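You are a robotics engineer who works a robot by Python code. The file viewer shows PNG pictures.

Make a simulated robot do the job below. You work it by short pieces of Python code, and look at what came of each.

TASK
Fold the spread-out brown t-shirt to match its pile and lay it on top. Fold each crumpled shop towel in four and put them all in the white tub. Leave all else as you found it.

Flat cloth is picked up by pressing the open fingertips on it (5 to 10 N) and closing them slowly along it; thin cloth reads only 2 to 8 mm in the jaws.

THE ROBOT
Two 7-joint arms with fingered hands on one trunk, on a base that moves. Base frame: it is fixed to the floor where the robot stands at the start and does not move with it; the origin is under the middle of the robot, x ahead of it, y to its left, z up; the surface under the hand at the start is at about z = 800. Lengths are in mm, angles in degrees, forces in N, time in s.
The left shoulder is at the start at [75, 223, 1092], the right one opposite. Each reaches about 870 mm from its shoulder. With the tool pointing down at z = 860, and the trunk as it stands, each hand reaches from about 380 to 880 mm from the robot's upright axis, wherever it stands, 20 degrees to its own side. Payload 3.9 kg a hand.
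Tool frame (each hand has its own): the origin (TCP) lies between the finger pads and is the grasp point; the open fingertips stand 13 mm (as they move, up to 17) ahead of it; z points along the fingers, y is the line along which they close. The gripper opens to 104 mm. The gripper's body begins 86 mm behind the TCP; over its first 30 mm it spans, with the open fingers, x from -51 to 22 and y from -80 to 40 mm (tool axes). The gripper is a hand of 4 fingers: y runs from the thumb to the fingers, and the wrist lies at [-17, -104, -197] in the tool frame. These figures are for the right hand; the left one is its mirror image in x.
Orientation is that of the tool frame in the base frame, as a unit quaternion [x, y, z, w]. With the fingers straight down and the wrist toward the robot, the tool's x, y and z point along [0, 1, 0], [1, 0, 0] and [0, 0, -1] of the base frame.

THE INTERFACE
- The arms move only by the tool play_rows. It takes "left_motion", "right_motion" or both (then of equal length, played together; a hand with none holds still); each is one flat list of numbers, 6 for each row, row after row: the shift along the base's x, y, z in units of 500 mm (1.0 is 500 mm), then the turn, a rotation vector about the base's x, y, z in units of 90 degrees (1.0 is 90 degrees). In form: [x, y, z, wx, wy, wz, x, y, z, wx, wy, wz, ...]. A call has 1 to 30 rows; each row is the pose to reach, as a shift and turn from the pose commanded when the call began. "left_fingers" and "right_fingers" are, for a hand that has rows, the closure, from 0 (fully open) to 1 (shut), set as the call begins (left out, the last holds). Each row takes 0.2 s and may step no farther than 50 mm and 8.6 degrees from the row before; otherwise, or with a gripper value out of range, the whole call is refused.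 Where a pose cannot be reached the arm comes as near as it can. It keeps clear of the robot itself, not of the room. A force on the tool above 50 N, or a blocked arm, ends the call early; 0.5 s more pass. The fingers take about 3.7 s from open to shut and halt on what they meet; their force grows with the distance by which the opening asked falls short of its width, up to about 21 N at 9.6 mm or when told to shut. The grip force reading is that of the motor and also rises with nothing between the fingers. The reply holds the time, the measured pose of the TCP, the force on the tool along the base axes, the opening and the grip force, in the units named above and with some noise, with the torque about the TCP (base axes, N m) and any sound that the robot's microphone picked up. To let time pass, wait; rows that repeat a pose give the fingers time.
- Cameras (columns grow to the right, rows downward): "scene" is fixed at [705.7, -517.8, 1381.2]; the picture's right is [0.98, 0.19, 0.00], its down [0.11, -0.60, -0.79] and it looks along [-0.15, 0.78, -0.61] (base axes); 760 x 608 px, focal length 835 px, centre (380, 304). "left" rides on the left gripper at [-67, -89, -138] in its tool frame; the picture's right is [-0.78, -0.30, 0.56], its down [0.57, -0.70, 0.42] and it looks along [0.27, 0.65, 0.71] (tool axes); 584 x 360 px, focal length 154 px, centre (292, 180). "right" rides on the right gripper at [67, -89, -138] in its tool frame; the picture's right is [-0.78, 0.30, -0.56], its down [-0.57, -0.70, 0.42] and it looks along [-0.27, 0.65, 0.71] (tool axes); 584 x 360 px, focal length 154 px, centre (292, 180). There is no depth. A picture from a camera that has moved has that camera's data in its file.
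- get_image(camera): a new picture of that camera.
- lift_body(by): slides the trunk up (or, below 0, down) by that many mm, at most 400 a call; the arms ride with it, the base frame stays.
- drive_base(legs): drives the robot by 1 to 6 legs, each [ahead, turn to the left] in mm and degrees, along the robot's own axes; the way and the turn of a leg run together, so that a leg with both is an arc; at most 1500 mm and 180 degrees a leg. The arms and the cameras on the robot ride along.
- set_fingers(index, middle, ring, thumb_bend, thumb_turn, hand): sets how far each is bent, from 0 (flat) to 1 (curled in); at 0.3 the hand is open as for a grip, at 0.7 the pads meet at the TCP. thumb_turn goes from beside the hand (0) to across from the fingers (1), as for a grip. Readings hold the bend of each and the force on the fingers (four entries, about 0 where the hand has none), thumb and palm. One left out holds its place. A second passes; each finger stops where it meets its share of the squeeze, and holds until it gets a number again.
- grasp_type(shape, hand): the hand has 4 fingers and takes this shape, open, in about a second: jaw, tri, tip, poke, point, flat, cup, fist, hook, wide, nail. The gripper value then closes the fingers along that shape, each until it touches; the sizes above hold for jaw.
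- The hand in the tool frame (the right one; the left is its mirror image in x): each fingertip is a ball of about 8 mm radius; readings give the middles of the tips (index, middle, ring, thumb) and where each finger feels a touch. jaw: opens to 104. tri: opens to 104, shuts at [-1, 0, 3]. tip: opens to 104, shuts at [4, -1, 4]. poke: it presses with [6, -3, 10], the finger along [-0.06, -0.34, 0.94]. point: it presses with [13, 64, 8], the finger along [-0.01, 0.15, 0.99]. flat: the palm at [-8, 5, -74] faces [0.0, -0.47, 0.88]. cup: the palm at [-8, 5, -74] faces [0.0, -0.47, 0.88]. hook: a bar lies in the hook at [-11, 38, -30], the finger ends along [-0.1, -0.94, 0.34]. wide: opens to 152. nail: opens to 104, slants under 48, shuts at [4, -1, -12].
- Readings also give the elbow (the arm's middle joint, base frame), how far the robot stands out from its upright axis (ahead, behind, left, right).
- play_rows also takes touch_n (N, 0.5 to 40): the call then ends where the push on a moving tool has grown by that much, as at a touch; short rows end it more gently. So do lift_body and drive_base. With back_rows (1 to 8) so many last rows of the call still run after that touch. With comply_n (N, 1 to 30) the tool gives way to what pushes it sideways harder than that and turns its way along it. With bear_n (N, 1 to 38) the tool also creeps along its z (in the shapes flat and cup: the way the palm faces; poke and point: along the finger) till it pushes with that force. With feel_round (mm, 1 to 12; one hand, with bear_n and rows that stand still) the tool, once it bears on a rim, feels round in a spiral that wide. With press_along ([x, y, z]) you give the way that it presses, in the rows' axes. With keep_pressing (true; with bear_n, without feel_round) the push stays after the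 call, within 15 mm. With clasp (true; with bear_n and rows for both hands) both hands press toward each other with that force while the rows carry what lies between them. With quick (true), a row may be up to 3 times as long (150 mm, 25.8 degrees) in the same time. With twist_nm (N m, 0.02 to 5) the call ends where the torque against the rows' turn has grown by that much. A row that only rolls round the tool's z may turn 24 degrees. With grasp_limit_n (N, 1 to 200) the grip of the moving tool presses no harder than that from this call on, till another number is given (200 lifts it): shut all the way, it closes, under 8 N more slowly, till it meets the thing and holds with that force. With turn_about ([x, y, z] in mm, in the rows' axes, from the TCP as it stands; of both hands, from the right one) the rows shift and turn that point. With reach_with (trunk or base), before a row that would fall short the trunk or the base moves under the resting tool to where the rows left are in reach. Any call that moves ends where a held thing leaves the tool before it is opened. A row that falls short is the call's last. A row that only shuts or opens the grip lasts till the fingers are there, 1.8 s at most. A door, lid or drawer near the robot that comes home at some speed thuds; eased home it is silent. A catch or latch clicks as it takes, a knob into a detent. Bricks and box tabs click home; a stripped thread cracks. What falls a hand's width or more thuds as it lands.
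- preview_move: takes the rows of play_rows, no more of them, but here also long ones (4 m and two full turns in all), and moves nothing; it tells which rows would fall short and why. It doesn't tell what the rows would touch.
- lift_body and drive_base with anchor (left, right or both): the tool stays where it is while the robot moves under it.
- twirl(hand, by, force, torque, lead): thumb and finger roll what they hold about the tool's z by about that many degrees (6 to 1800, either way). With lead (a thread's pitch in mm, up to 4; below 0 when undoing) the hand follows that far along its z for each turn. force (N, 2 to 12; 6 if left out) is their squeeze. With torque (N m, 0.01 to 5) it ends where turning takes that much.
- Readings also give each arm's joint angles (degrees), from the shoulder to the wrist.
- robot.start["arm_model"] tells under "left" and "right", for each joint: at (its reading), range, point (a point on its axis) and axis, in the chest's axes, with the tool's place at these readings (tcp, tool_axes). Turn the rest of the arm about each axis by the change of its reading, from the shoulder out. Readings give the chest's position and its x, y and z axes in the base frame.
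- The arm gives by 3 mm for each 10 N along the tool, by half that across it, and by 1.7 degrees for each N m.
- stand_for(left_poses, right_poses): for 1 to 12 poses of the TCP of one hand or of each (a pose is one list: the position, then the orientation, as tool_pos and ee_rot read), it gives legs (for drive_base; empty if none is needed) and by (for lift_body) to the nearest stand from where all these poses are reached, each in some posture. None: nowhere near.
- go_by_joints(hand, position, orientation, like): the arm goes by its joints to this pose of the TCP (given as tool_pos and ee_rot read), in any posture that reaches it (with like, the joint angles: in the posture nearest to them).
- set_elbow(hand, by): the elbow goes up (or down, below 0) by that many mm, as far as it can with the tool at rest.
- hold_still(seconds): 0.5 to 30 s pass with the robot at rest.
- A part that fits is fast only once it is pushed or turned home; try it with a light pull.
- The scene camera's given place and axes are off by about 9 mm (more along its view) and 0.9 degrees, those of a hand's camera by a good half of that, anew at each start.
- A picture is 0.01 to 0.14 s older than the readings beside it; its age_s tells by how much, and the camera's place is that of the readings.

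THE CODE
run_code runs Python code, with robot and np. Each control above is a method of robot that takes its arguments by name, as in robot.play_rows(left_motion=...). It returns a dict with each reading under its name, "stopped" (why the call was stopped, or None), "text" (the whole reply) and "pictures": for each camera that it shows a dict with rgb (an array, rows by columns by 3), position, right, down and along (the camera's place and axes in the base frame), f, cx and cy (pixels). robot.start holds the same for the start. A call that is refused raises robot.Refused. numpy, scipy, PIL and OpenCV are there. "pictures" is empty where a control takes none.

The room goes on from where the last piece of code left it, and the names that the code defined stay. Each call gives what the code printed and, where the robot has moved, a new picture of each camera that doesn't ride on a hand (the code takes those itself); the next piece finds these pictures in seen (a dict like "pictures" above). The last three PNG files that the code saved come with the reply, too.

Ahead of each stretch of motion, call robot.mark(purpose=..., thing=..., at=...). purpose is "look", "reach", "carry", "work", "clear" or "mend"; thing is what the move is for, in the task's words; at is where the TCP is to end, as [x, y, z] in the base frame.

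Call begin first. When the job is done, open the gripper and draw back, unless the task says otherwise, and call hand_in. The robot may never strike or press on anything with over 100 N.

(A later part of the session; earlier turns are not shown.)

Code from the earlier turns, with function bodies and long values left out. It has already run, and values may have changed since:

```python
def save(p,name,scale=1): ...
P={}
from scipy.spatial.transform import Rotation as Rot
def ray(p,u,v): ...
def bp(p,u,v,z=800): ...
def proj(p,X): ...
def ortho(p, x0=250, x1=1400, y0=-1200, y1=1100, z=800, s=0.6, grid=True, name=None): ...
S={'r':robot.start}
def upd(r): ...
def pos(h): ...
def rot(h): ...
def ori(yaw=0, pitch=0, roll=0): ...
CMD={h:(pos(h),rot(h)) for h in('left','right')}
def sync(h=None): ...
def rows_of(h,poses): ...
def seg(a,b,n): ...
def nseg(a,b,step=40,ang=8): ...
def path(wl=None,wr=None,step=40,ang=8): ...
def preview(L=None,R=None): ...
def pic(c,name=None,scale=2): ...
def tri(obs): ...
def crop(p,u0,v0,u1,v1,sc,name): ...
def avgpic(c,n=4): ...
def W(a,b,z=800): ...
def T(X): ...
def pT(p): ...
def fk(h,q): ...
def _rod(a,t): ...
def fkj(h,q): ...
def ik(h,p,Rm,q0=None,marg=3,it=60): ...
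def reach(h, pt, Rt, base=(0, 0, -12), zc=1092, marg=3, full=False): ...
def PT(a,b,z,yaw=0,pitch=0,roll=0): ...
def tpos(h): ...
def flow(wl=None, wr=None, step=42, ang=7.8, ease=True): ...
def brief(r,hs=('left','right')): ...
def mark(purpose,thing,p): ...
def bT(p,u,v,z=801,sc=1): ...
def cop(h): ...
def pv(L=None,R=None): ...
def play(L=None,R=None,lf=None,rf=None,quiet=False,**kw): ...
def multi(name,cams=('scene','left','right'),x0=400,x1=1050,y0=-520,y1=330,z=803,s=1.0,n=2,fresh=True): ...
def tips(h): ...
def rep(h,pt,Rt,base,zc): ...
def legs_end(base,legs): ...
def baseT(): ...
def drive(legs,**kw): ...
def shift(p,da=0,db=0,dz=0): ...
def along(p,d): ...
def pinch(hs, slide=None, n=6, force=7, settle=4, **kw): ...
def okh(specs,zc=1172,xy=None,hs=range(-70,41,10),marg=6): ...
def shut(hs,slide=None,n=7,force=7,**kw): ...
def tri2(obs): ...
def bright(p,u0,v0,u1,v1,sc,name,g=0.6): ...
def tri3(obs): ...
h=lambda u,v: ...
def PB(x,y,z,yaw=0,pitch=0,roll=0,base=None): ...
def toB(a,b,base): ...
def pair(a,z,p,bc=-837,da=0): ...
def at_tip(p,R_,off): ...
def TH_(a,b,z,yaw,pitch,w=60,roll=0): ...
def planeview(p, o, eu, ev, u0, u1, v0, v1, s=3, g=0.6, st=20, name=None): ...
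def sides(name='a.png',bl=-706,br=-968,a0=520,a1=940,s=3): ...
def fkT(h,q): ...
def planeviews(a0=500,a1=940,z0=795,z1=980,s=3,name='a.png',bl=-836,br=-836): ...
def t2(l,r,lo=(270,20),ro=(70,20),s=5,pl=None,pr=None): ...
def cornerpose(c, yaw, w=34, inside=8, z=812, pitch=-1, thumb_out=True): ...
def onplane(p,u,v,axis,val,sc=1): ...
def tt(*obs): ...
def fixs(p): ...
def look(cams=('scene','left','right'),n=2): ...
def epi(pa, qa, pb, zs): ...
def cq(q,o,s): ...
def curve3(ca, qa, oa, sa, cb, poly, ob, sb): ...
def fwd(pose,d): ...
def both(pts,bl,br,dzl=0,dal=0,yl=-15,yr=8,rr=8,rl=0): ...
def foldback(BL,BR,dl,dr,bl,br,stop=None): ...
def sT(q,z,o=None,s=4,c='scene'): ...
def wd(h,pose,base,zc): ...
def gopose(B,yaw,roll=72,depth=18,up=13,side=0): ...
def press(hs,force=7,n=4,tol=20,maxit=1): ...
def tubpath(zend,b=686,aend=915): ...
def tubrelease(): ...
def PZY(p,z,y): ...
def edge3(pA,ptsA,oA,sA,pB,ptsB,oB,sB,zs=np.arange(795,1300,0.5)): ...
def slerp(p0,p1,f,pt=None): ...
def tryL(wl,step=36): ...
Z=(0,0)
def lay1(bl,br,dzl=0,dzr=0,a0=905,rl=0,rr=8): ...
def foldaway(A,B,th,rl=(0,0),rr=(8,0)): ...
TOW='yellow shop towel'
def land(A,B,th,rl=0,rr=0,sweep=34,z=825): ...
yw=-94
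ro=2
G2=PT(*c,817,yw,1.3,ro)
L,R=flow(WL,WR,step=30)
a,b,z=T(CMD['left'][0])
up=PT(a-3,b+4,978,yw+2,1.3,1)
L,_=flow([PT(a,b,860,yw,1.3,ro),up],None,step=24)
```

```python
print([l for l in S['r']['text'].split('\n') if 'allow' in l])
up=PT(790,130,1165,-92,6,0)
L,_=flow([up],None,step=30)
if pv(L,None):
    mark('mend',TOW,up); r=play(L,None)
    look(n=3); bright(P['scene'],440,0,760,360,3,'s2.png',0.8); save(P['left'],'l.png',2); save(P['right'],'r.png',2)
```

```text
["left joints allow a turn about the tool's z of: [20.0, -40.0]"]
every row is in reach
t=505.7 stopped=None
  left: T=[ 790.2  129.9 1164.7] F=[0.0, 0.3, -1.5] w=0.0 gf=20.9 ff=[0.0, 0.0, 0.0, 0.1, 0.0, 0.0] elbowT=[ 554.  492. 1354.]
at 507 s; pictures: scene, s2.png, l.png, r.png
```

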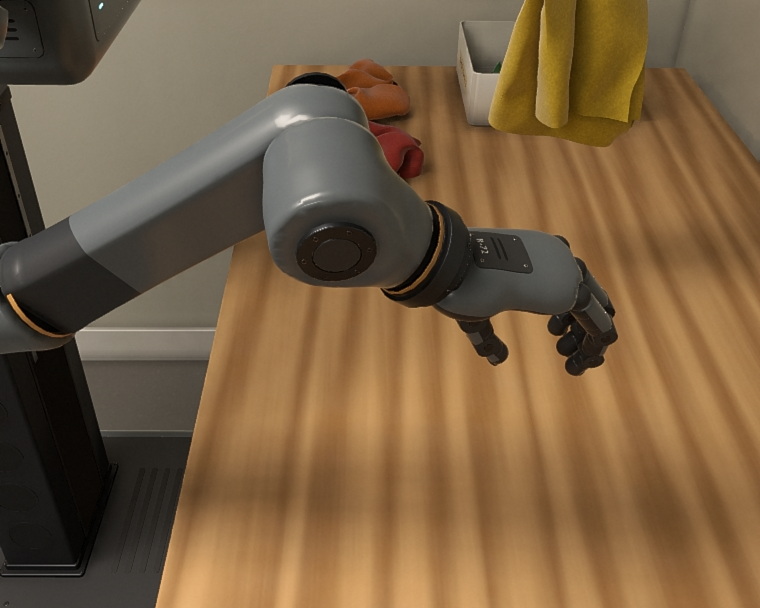

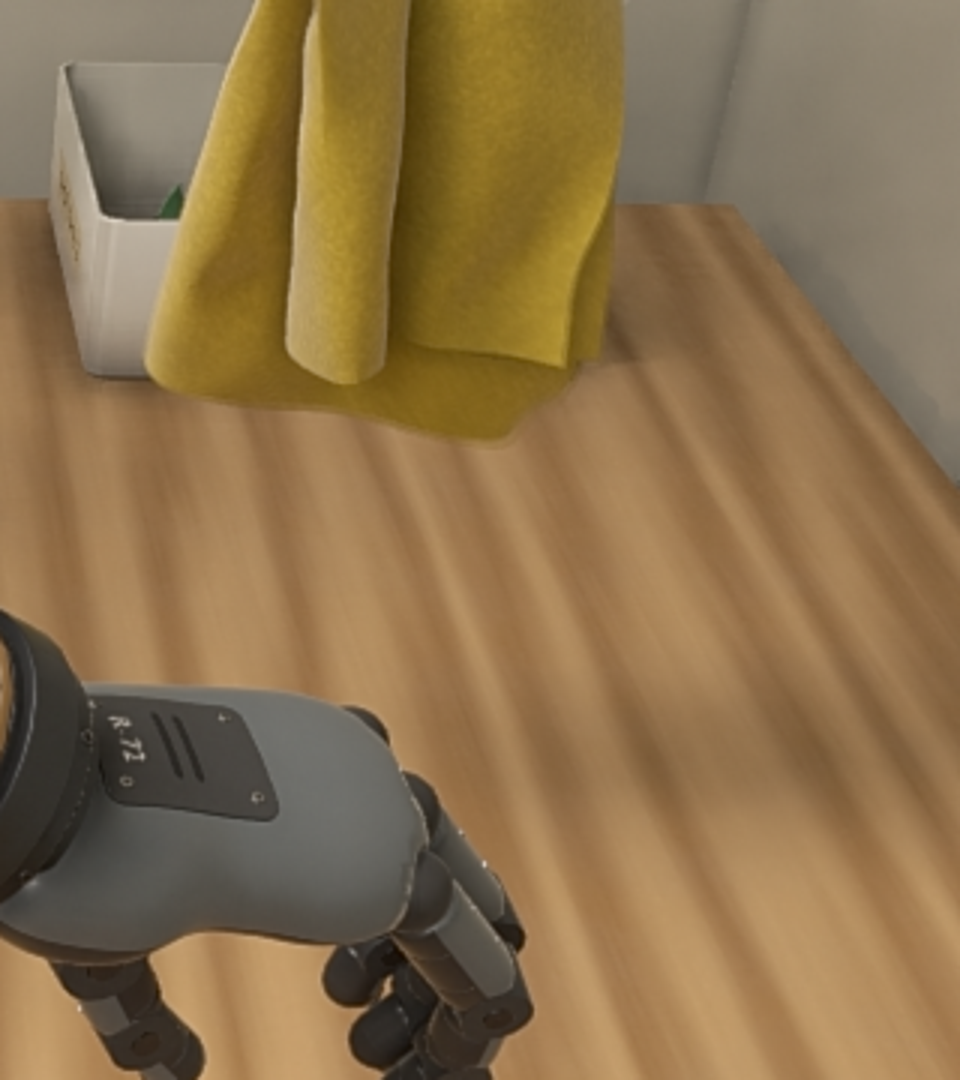

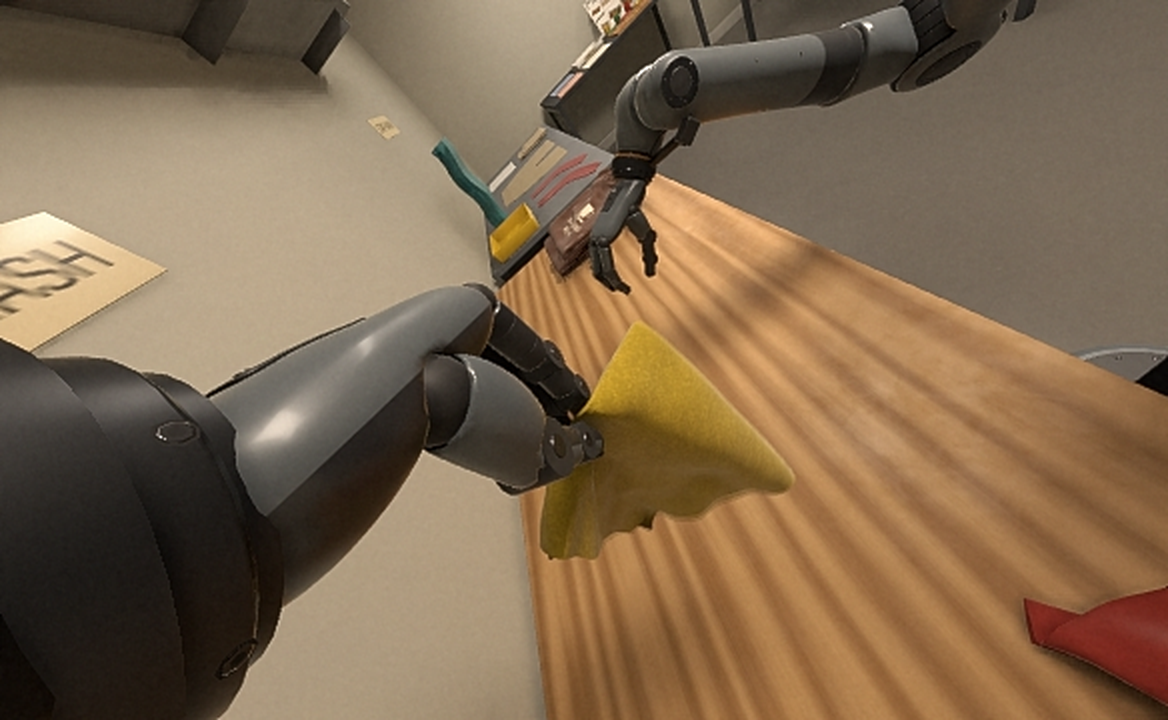

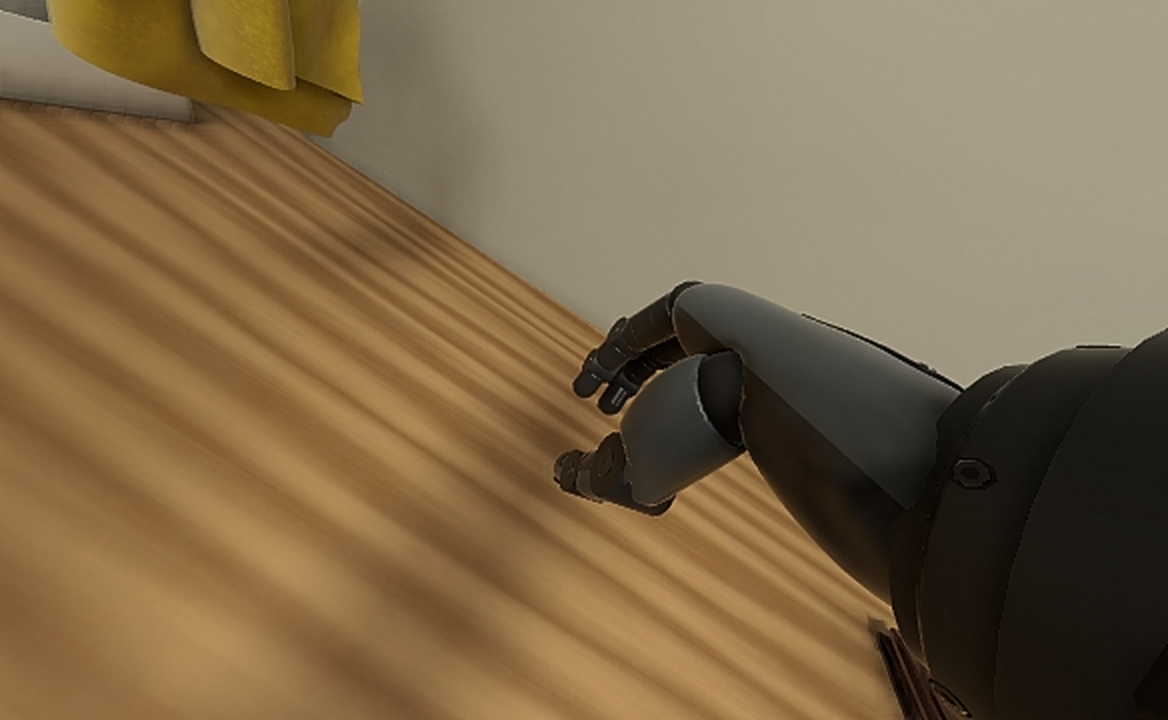

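```python
look(n=5)
bright(P['right'],10,0,200,85,6,'r.png',0.6); bright(P['left'],250,145,410,295,7,'l.png',0.6); bright(P['scene'],480,0,660,160,7,'s2.png',0.6)
```

```text
at 507 s; pictures: r.png, l.png, s2.png
```

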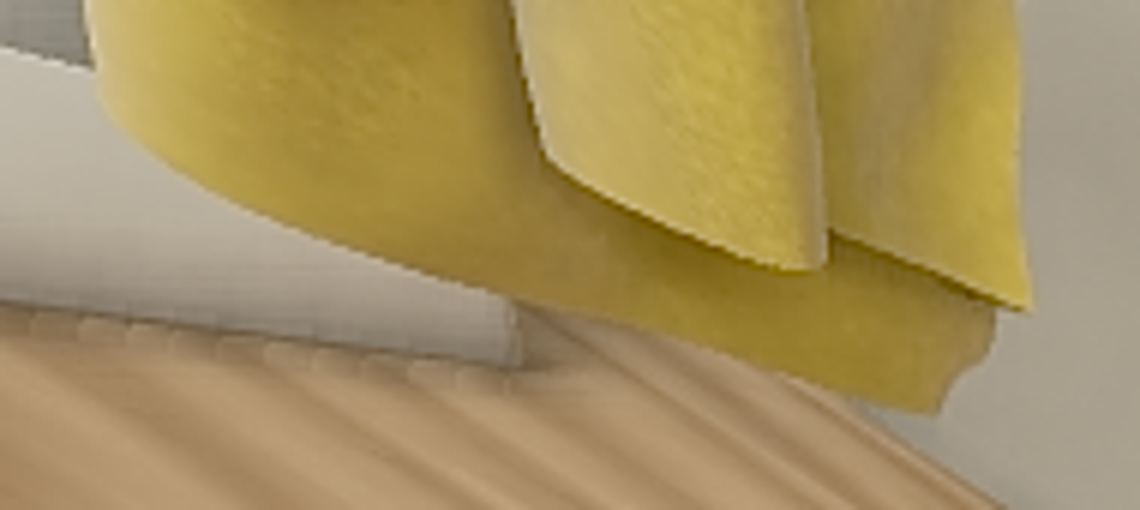

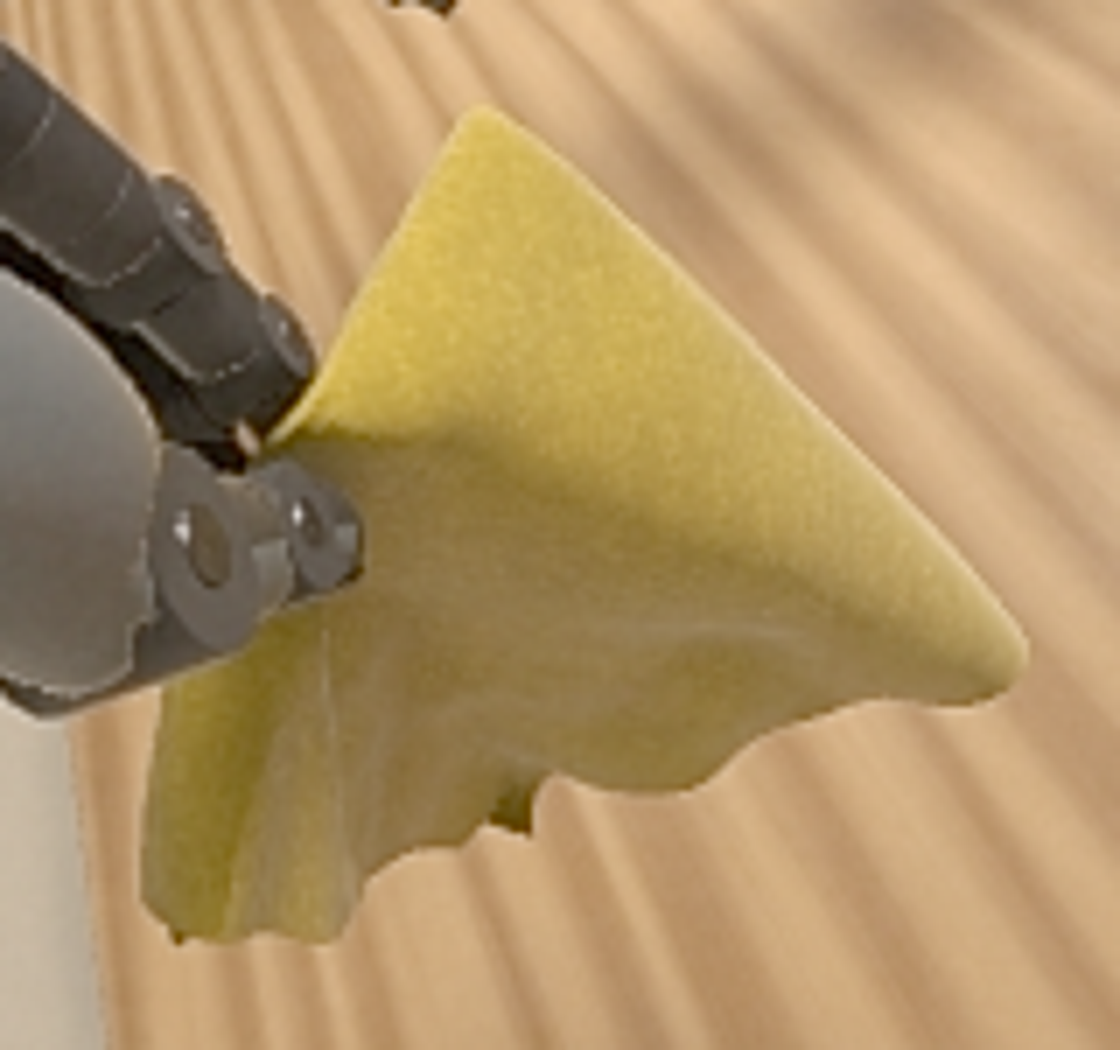

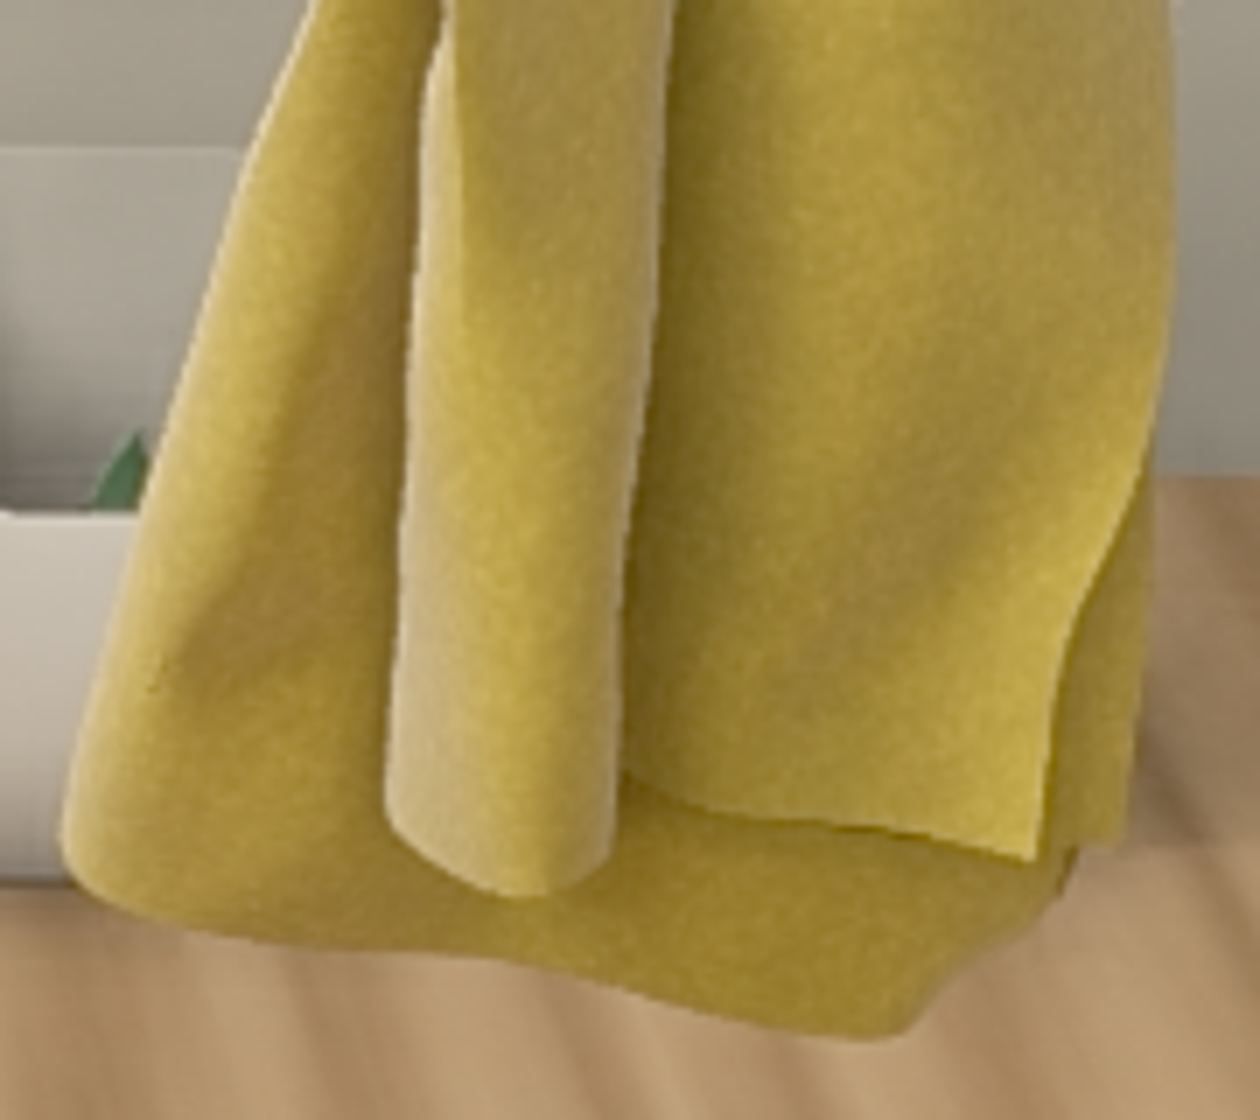

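```python
oS,oR,oL=(480,0),(10,0),(250,145)
print('front corner',tt(('scene',(1037,862),oS,7),('right',(1033,312),oR,6)))
print('lowest',tt(('scene',(895,1040),oS,7),('right',(935,413),oR,6)), tt(('scene',(895,1040),oS,7),('left',(530,838),oL,7)))
print('back corner',tt(('scene',(1125,845),oS,7),('left',(180,945),oL,7)))
print('lobe',tt(('scene',(530,897),oS,7),('right',(810,270),oR,6)))
edge3(P['scene'],[(930,835),(800,820),(700,808),(630,775)],oS,7,P['right'],[(1033,312),(930,270),(830,232)],oR,6)
edge3(P['scene'],[(1042,760),(1062,650),(1100,560)],oS,7,P['right'],[(1033,312),(1022,250),(1020,120),(1020,0)],oR,6)
for wl in ([PT(740,130,1180,-112,6),PT(700,120,1190,-135,6)],[PT(800,200,1190,-10,6),PT(820,220,1200,60,6),PT(820,220,1200,100,6)]):
    tryL(wl)
```

```text
front corner (array([ 836.,   99., 1020.]), [[-0.2, -0.8], [0.2, 0.6]])
lowest (array([827., 121., 982.]), [[-0.1, -1.0], [0.3, 0.7]]) (array([840., 138., 974.]), [[7.6, -2.4], [4.0, -1.1]])
back corner (array([ 891.,  140., 1025.]), [[32.1, -20.9], [19.7, -6.3]])
lobe (array([ 759.,   76., 1026.]), [[-0.1, -0.1], [0.1, 0.1]])
(930, 835) [ 821.  102. 1022.] 0.1
(800, 820) [ 802.  103. 1024.] 0.1
(700, 808) [ 789.  105. 1025.] 0.0
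(630, 775) [ 774.   90. 1037.] 7.1
(1042, 760) [ 835.  104. 1032.] 0.0
(1062, 650) [ 836.  106. 1048.] 0.1
(1100, 560) [ 841.  112. 1058.] 0.0
7 every row is in reach
26 left hand would fall short: row 24, 25, 26 (row 24: joint 6 at its end (1 is at the shoulder); short by 2.0 mm and 146.0 degrees; the last pose is in reach with the trunk moved by 150.0 mm; with reach_with the robot looks for a place from which the rows are in reach)
at 507 s; pictures: scene
```

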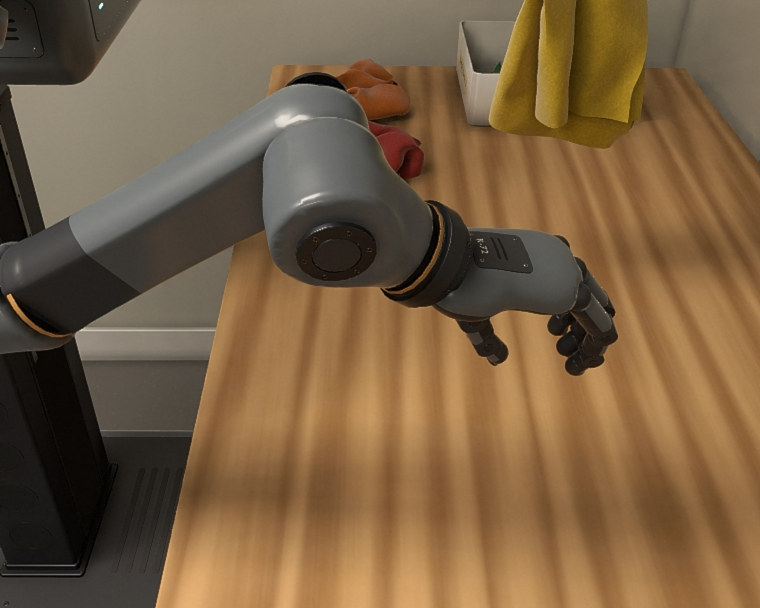

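```python
l0,r0=CMD['left'],CMD['right']
for yw,pp in ((-145,(690,130,1195)),(-135,(700,130,1195))):
    l1=PT(*pp,yw,6)
    rel=Rot.from_euler('z',yw+92,degrees=True).apply([46,-31,-145]); B=np.array(pp)+rel
    hd=173+(yw+92)
    GR=gopose(B,hd-90,roll=100,depth=16,up=16); RP=fwd(GR,-105)
    L,R=flow([slerp(l0,l1,0.5),l1],[slerp(r0,RP,0.5,(740,-130,1015)),RP],step=30)
    print(yw,B,T(RP[0]),len(L)); ok=pv(L+[l1]*3,R+seg(RP,GR,3))
    if ok: break
```

```text
-145 [ 692.92579025   74.60650082 1050.        ] [ 736.62819729   -1.08828857 1047.76694134] 14
every row is in reach
at 507 s; pictures: scene
```

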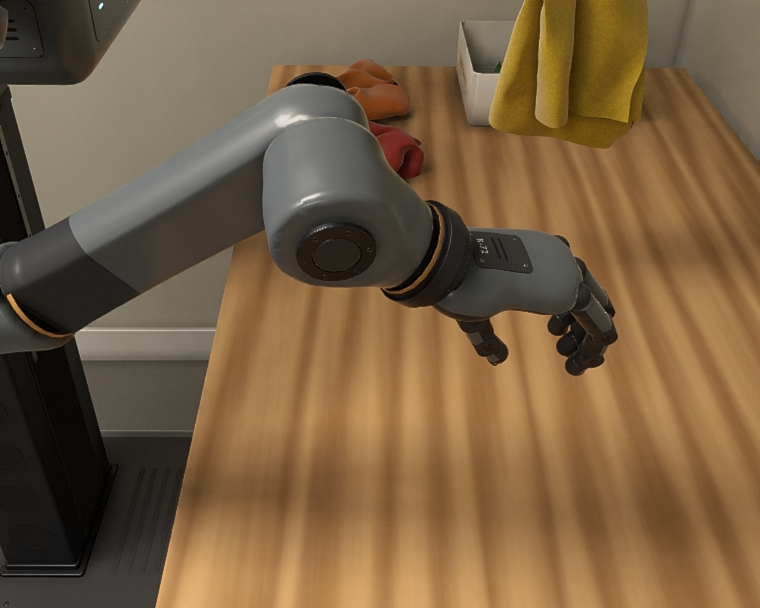

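```python
mark('mend',TOW,RP)
r=play(L,R,rf=0.74)
look(n=3); save(P['left'],'l.png',2); save(P['right'],'r.png',2)
```

```text
t=510.5 stopped=None
  left: T=[ 690.2  129.7 1195. ] F=[0.1, 0.2, -1.7] w=0.0 gf=21.3 ff=[0.0, 0.1, 0.1, 0.0, 0.1, 0.1] elbowT=[ 567.  443. 1329.]
  right: T=[ 736.7   -1.6 1048.1] F=[0.1, -0.1, 0.4] w=27.5 gf=0.1 ff=[0.0, 0.0, 0.1, 0.0, 0.1, 0.0] elbowT=[ 406. -112.  997.]
at 511 s; pictures: scene, l.png, r.png
```

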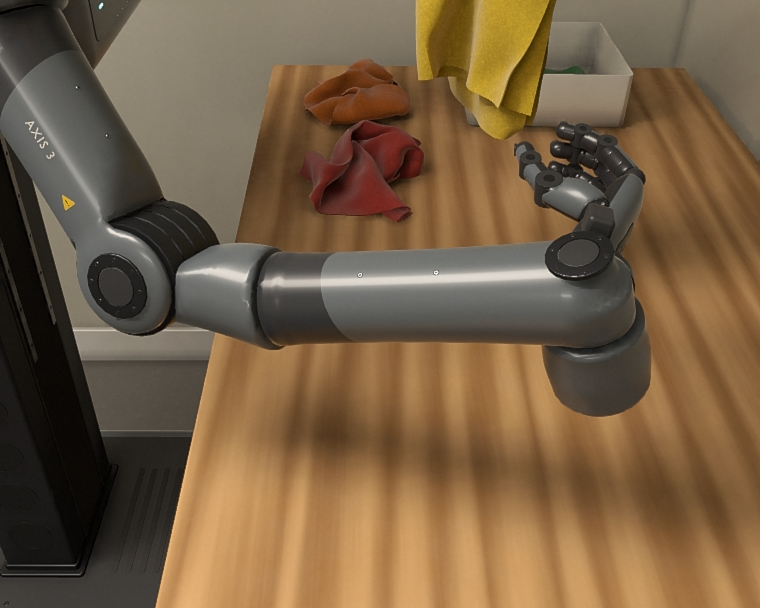

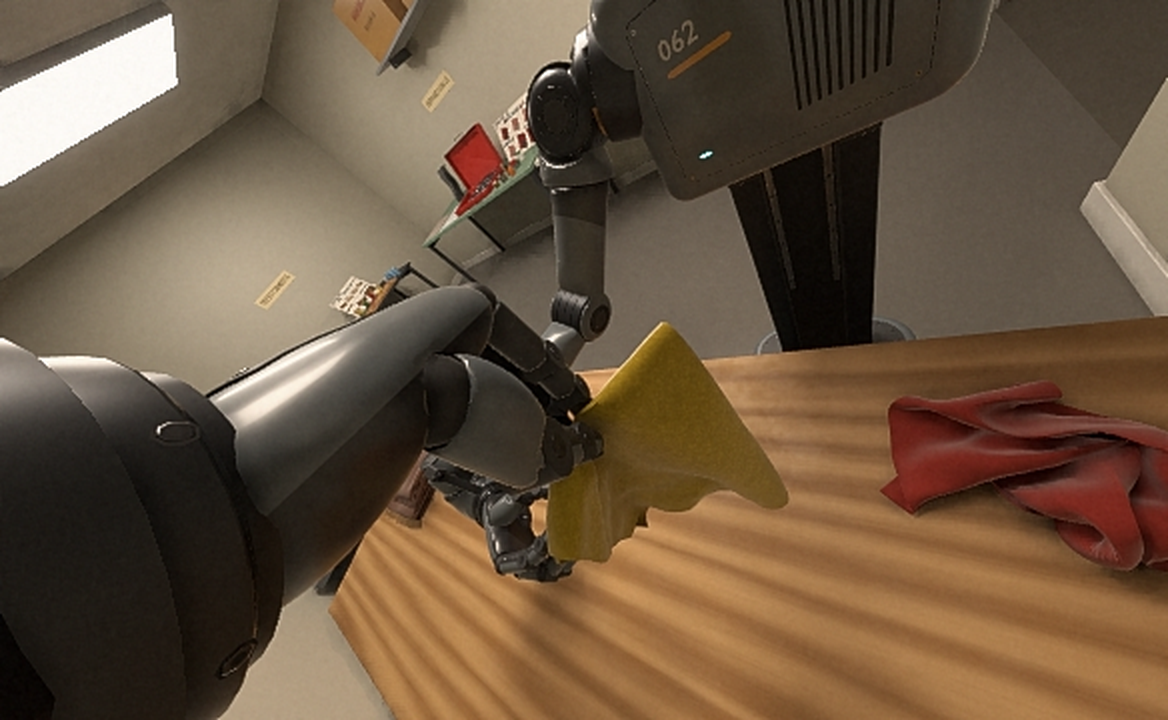

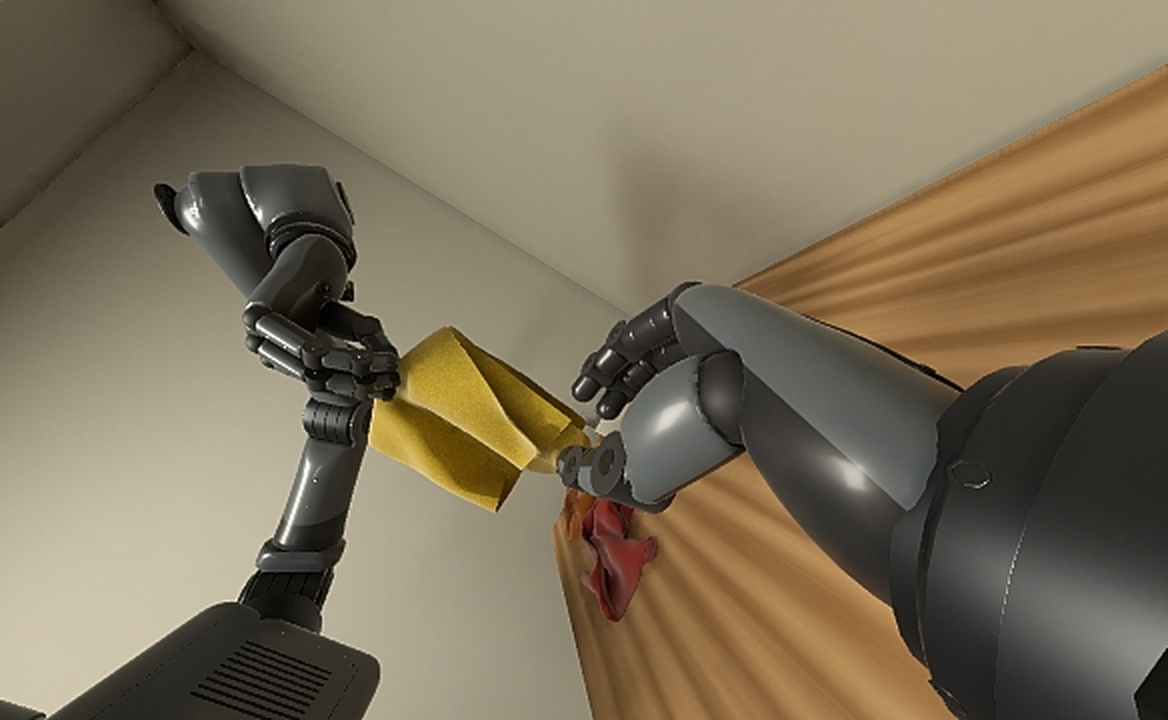

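```python
look(n=4)
oS,oR=(410,0),(175,155)
bright(P['right'],175,155,315,265,8,'r.png',0.6); bright(P['scene'],410,0,570,150,7,'s2.png',0.6)
```

```text
at 511 s; pictures: r.png, s2.png
```

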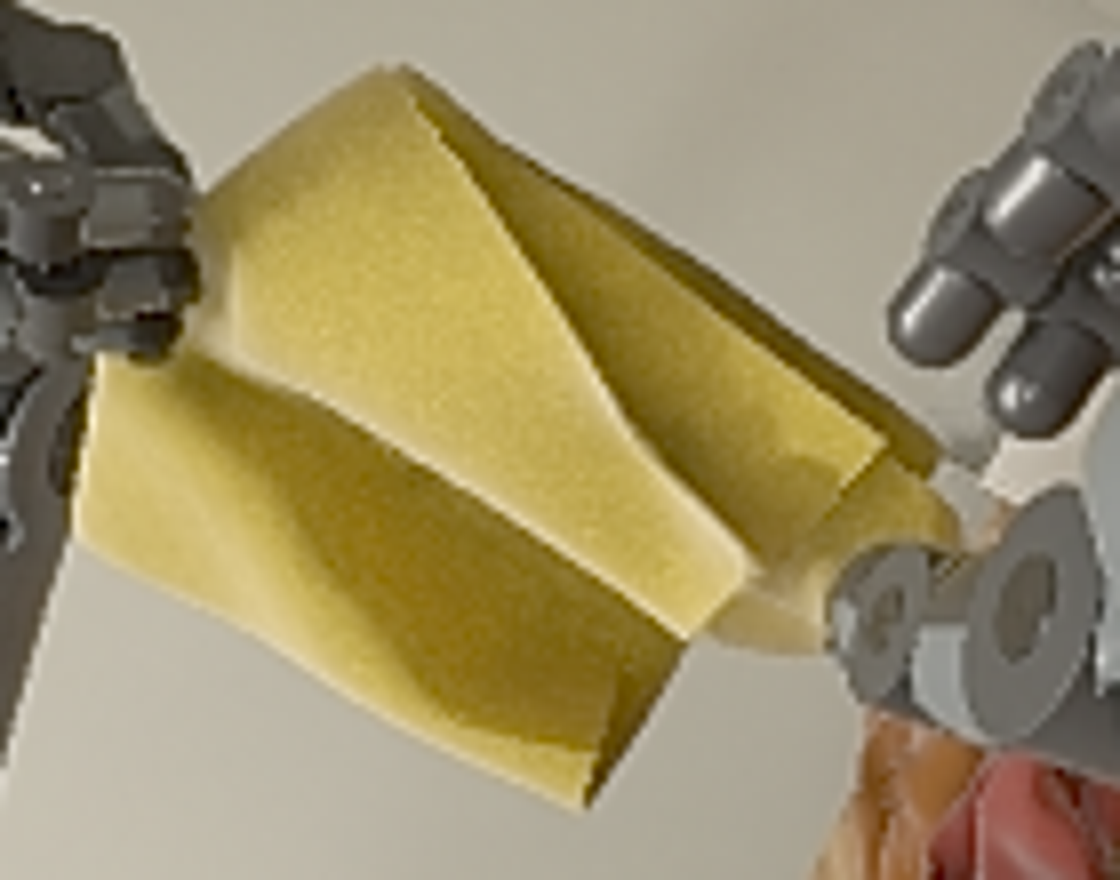

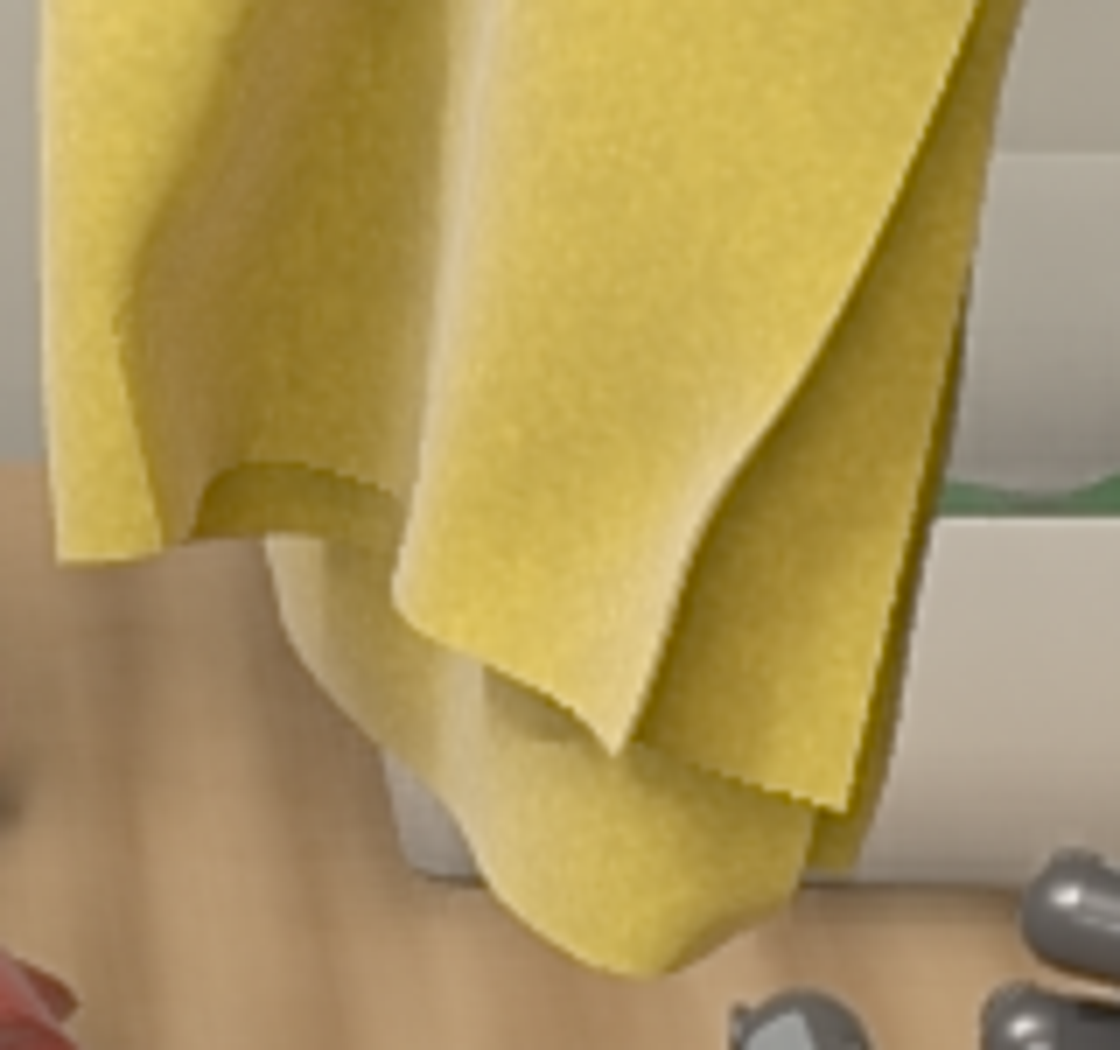

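```python
def intool(h,X): return np.round(rot(h).inv().apply(W(*X)-pos(h)))
C,e=tt(('left',(663,323),Z,2),('right',(75,535),oR,8)); print('closed corner',C,e,intool('left',C))
for nm,qs,qr in (('front',(613,757),(755,570)),('second',(845,812),(886,440)),('third',(855,865),(938,470)),('fold corner R',(58,562),(585,808))):
    X,e=tt(('scene',qs,oS,7),('right',qr,oR,8)); print(nm,X,e,intool('left',X),round(np.linalg.norm(X-tpos('left'))))
print(tt(('scene',(650,978),oS,7),('left',(648,527),Z,2)))
```

```text
closed corner [ 624.  166. 1187.] [[-0.1, -0.1], [0.1, -0.0]] [-68.  32.  12.]
front [ 701.   65. 1053.] [[0.6, -0.7], [0.2, 0.5]] [ 60.  13. 144.] 156
second [ 734.   72. 1041.] [[0.4, -0.3], [0.1, 0.3]] [ 73. -20. 152.] 170
third [ 735.   77. 1029.] [[-1.6, 1.4], [-0.3, -1.2]] [ 70. -25. 164.] 180
fold corner R [ 630.  129. 1052.] [[-0.3, 0.3], [-0.1, -0.2]] [-33.  34. 148.] 155
(array([ 720.,   87., 1009.]), [[8.8, 0.1], [1.3, -4.4]])
at 511 s; pictures: none, as the robot has not moved
```

```python
print('bottom'); edge3(P['scene'],[(560,705),(500,672),(440,640),(397,605)],oS,7,P['right'],[(755,570),(720,605),(685,640),(660,625)],oR,8)
print('side'); edge3(P['scene'],[(650,680),(680,590),(720,500),(790,400),(860,260)],oS,7,P['right'],[(755,570),(700,500),(630,425),(560,310),(480,185),(410,90)],oR,8)
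print('second layer bottom'); edge3(P['scene'],[(780,790),(700,765),(640,745)],oS,7,P['right'],[(886,440),(840,490),(800,540),(770,575)],oR,8)
```

```text
bottom
(560, 705) [ 695.   82. 1052.] 0.0
(500, 672) [ 688.   92. 1052.] 0.0
(440, 640) [ 680.   91. 1057.] 0.0
(397, 605) [ 677.  118. 1051.] 0.0
side
(650, 680) [ 705.   68. 1061.] 0.0
(680, 590) [ 708.   73. 1072.] 0.1
(720, 500) [ 713.   74. 1084.] 0.1
(790, 400) [ 720.   72. 1098.] 0.1
(860, 260) [ 728.   78. 1113.] 0.1
second layer bottom
(780, 790) [ 724.   72. 1044.] 0.0
(700, 765) [ 714.   77. 1045.] 0.0
(640, 745) [ 707.   82. 1046.] 0.0
at 511 s; pictures: none, as the robot has not moved
```

```python
GR=PT(696,80,1063,20,0,100)
mid=slerp(CMD['right'],GR,0.85,T(fwd(GR,-42)[0]))
_,R=flow(None,[mid,GR],step=18)
if pv(None,R):
    mark('mend',TOW,GR); r=play(None,R)
    look(n=3); bright(P['right'],200,120,360,290,6,'r.png',0.6); bright(P['scene'],400,0,590,170,6,'s2.png',0.6)
```

```text
every row is in reach
t=512.8 stopped=None
  right: T=[ 695.2   79.7 1063.1] F=[0.3, -0.2, 0.1] w=27.5 gf=0.0 ff=[0.1, 0.0, 0.1, 0.1, 0.1, 0.1] elbowT=[322. -72. 951.]
at 514 s; pictures: scene, r.png, s2.png
```

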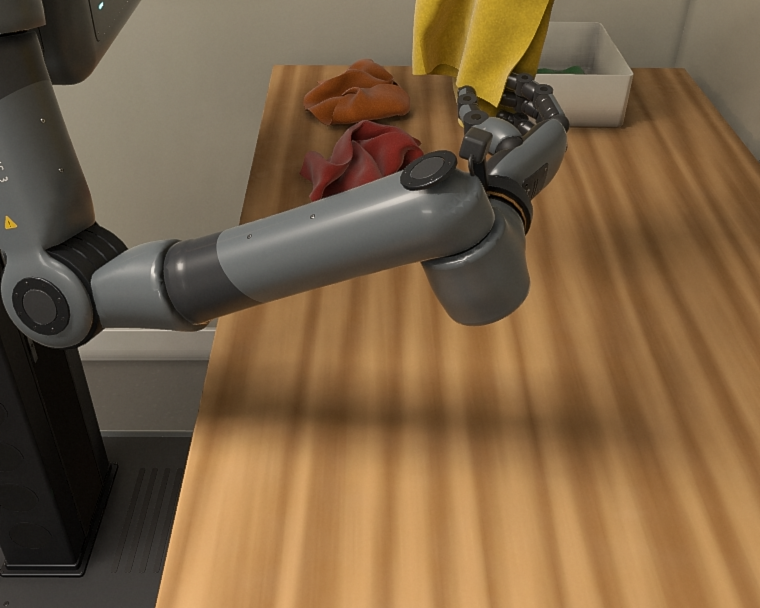

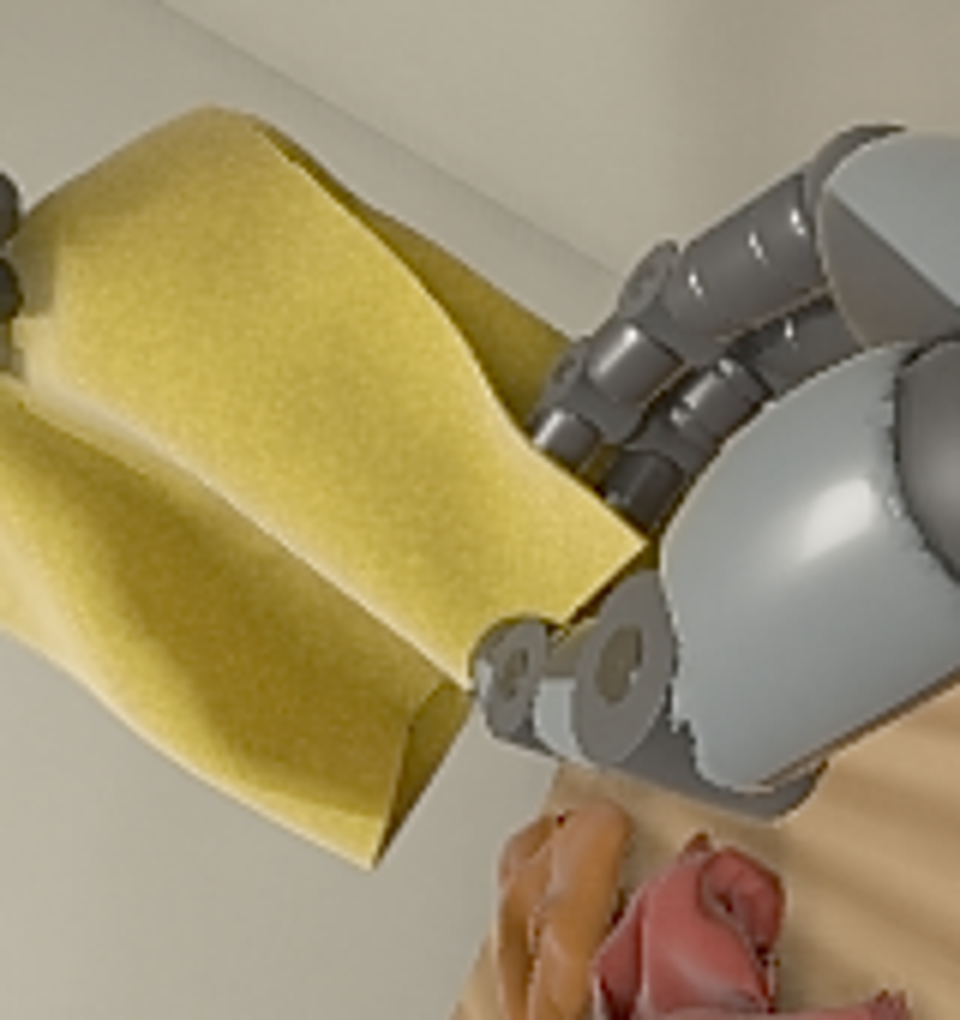

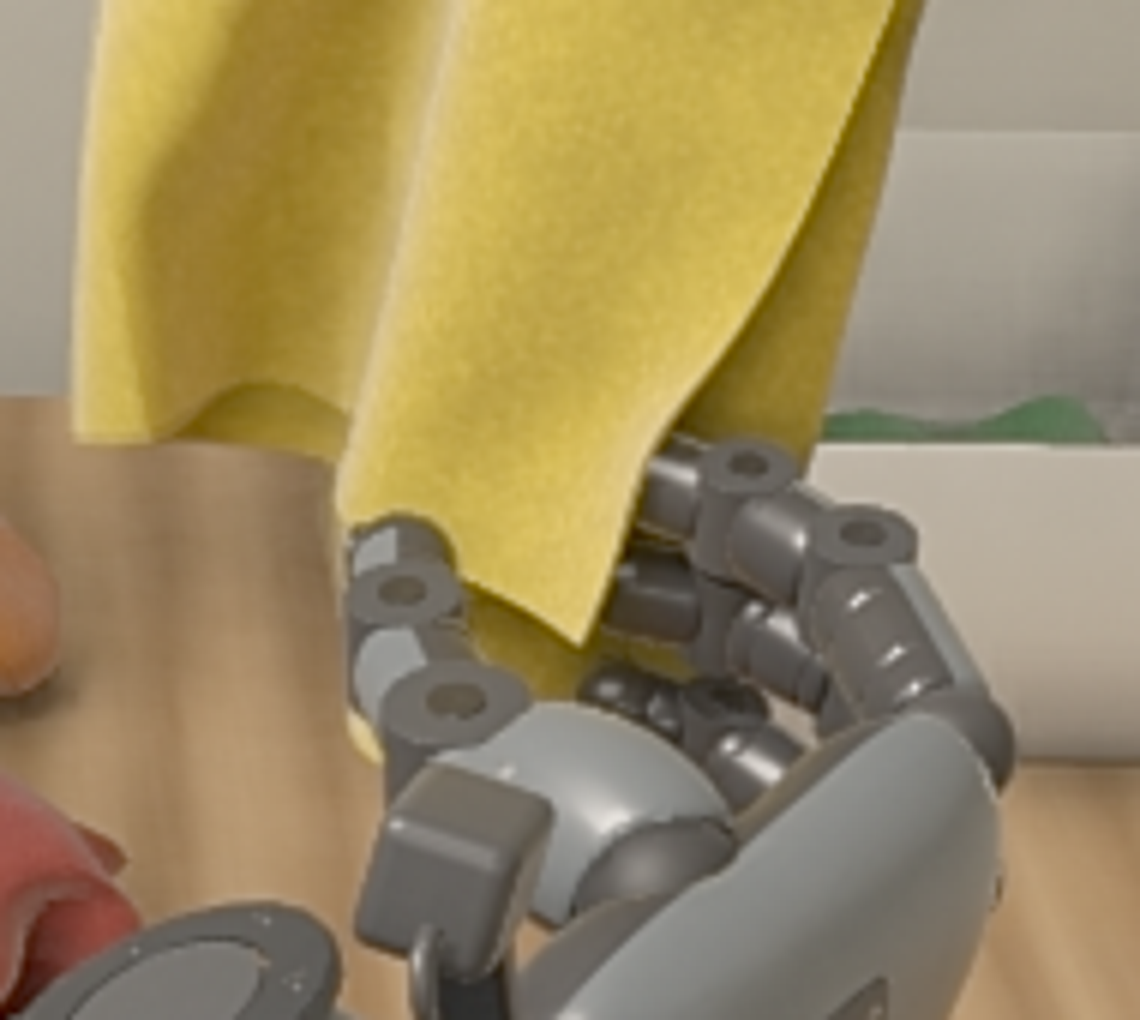

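```python
X,e=tt(('scene',(582,645),(400,0),6),('right',(650,542),(200,120),6)); print(X,e,intool('right',X))
G3=shift(fwd(GR,3),0,0,4)
r=play(None,seg(GR,G3,2)+[G3]*4,rf=1)
look(n=3); bright(P['right'],200,120,360,290,6,'r.png',0.6); bright(P['scene'],400,0,590,170,6,'s2.png',0.6); print(S['r']['right_fingertips'])
```

```text
[ 700.   64. 1053.] [[0.4, 0.4], [-0.5, 0.2]] [ -7.  -1. -18.]
t=516.2 stopped=None
  right: T=[ 694.7   82.7 1067.4] F=[0.1, 0.0, 0.4] w=0.0 gf=8.2 ff=[0.0, 0.1, 0.1, 0.0, 0.0, 0.0] elbowT=[322. -72. 951.]
[[6.9, 3.9, 3.9], [-11.2, 2.5, 5.6], [-28.8, 0.5, 0.1], [-0.8, -10.0, 4.1]]
at 517 s; pictures: scene, r.png, s2.png
```

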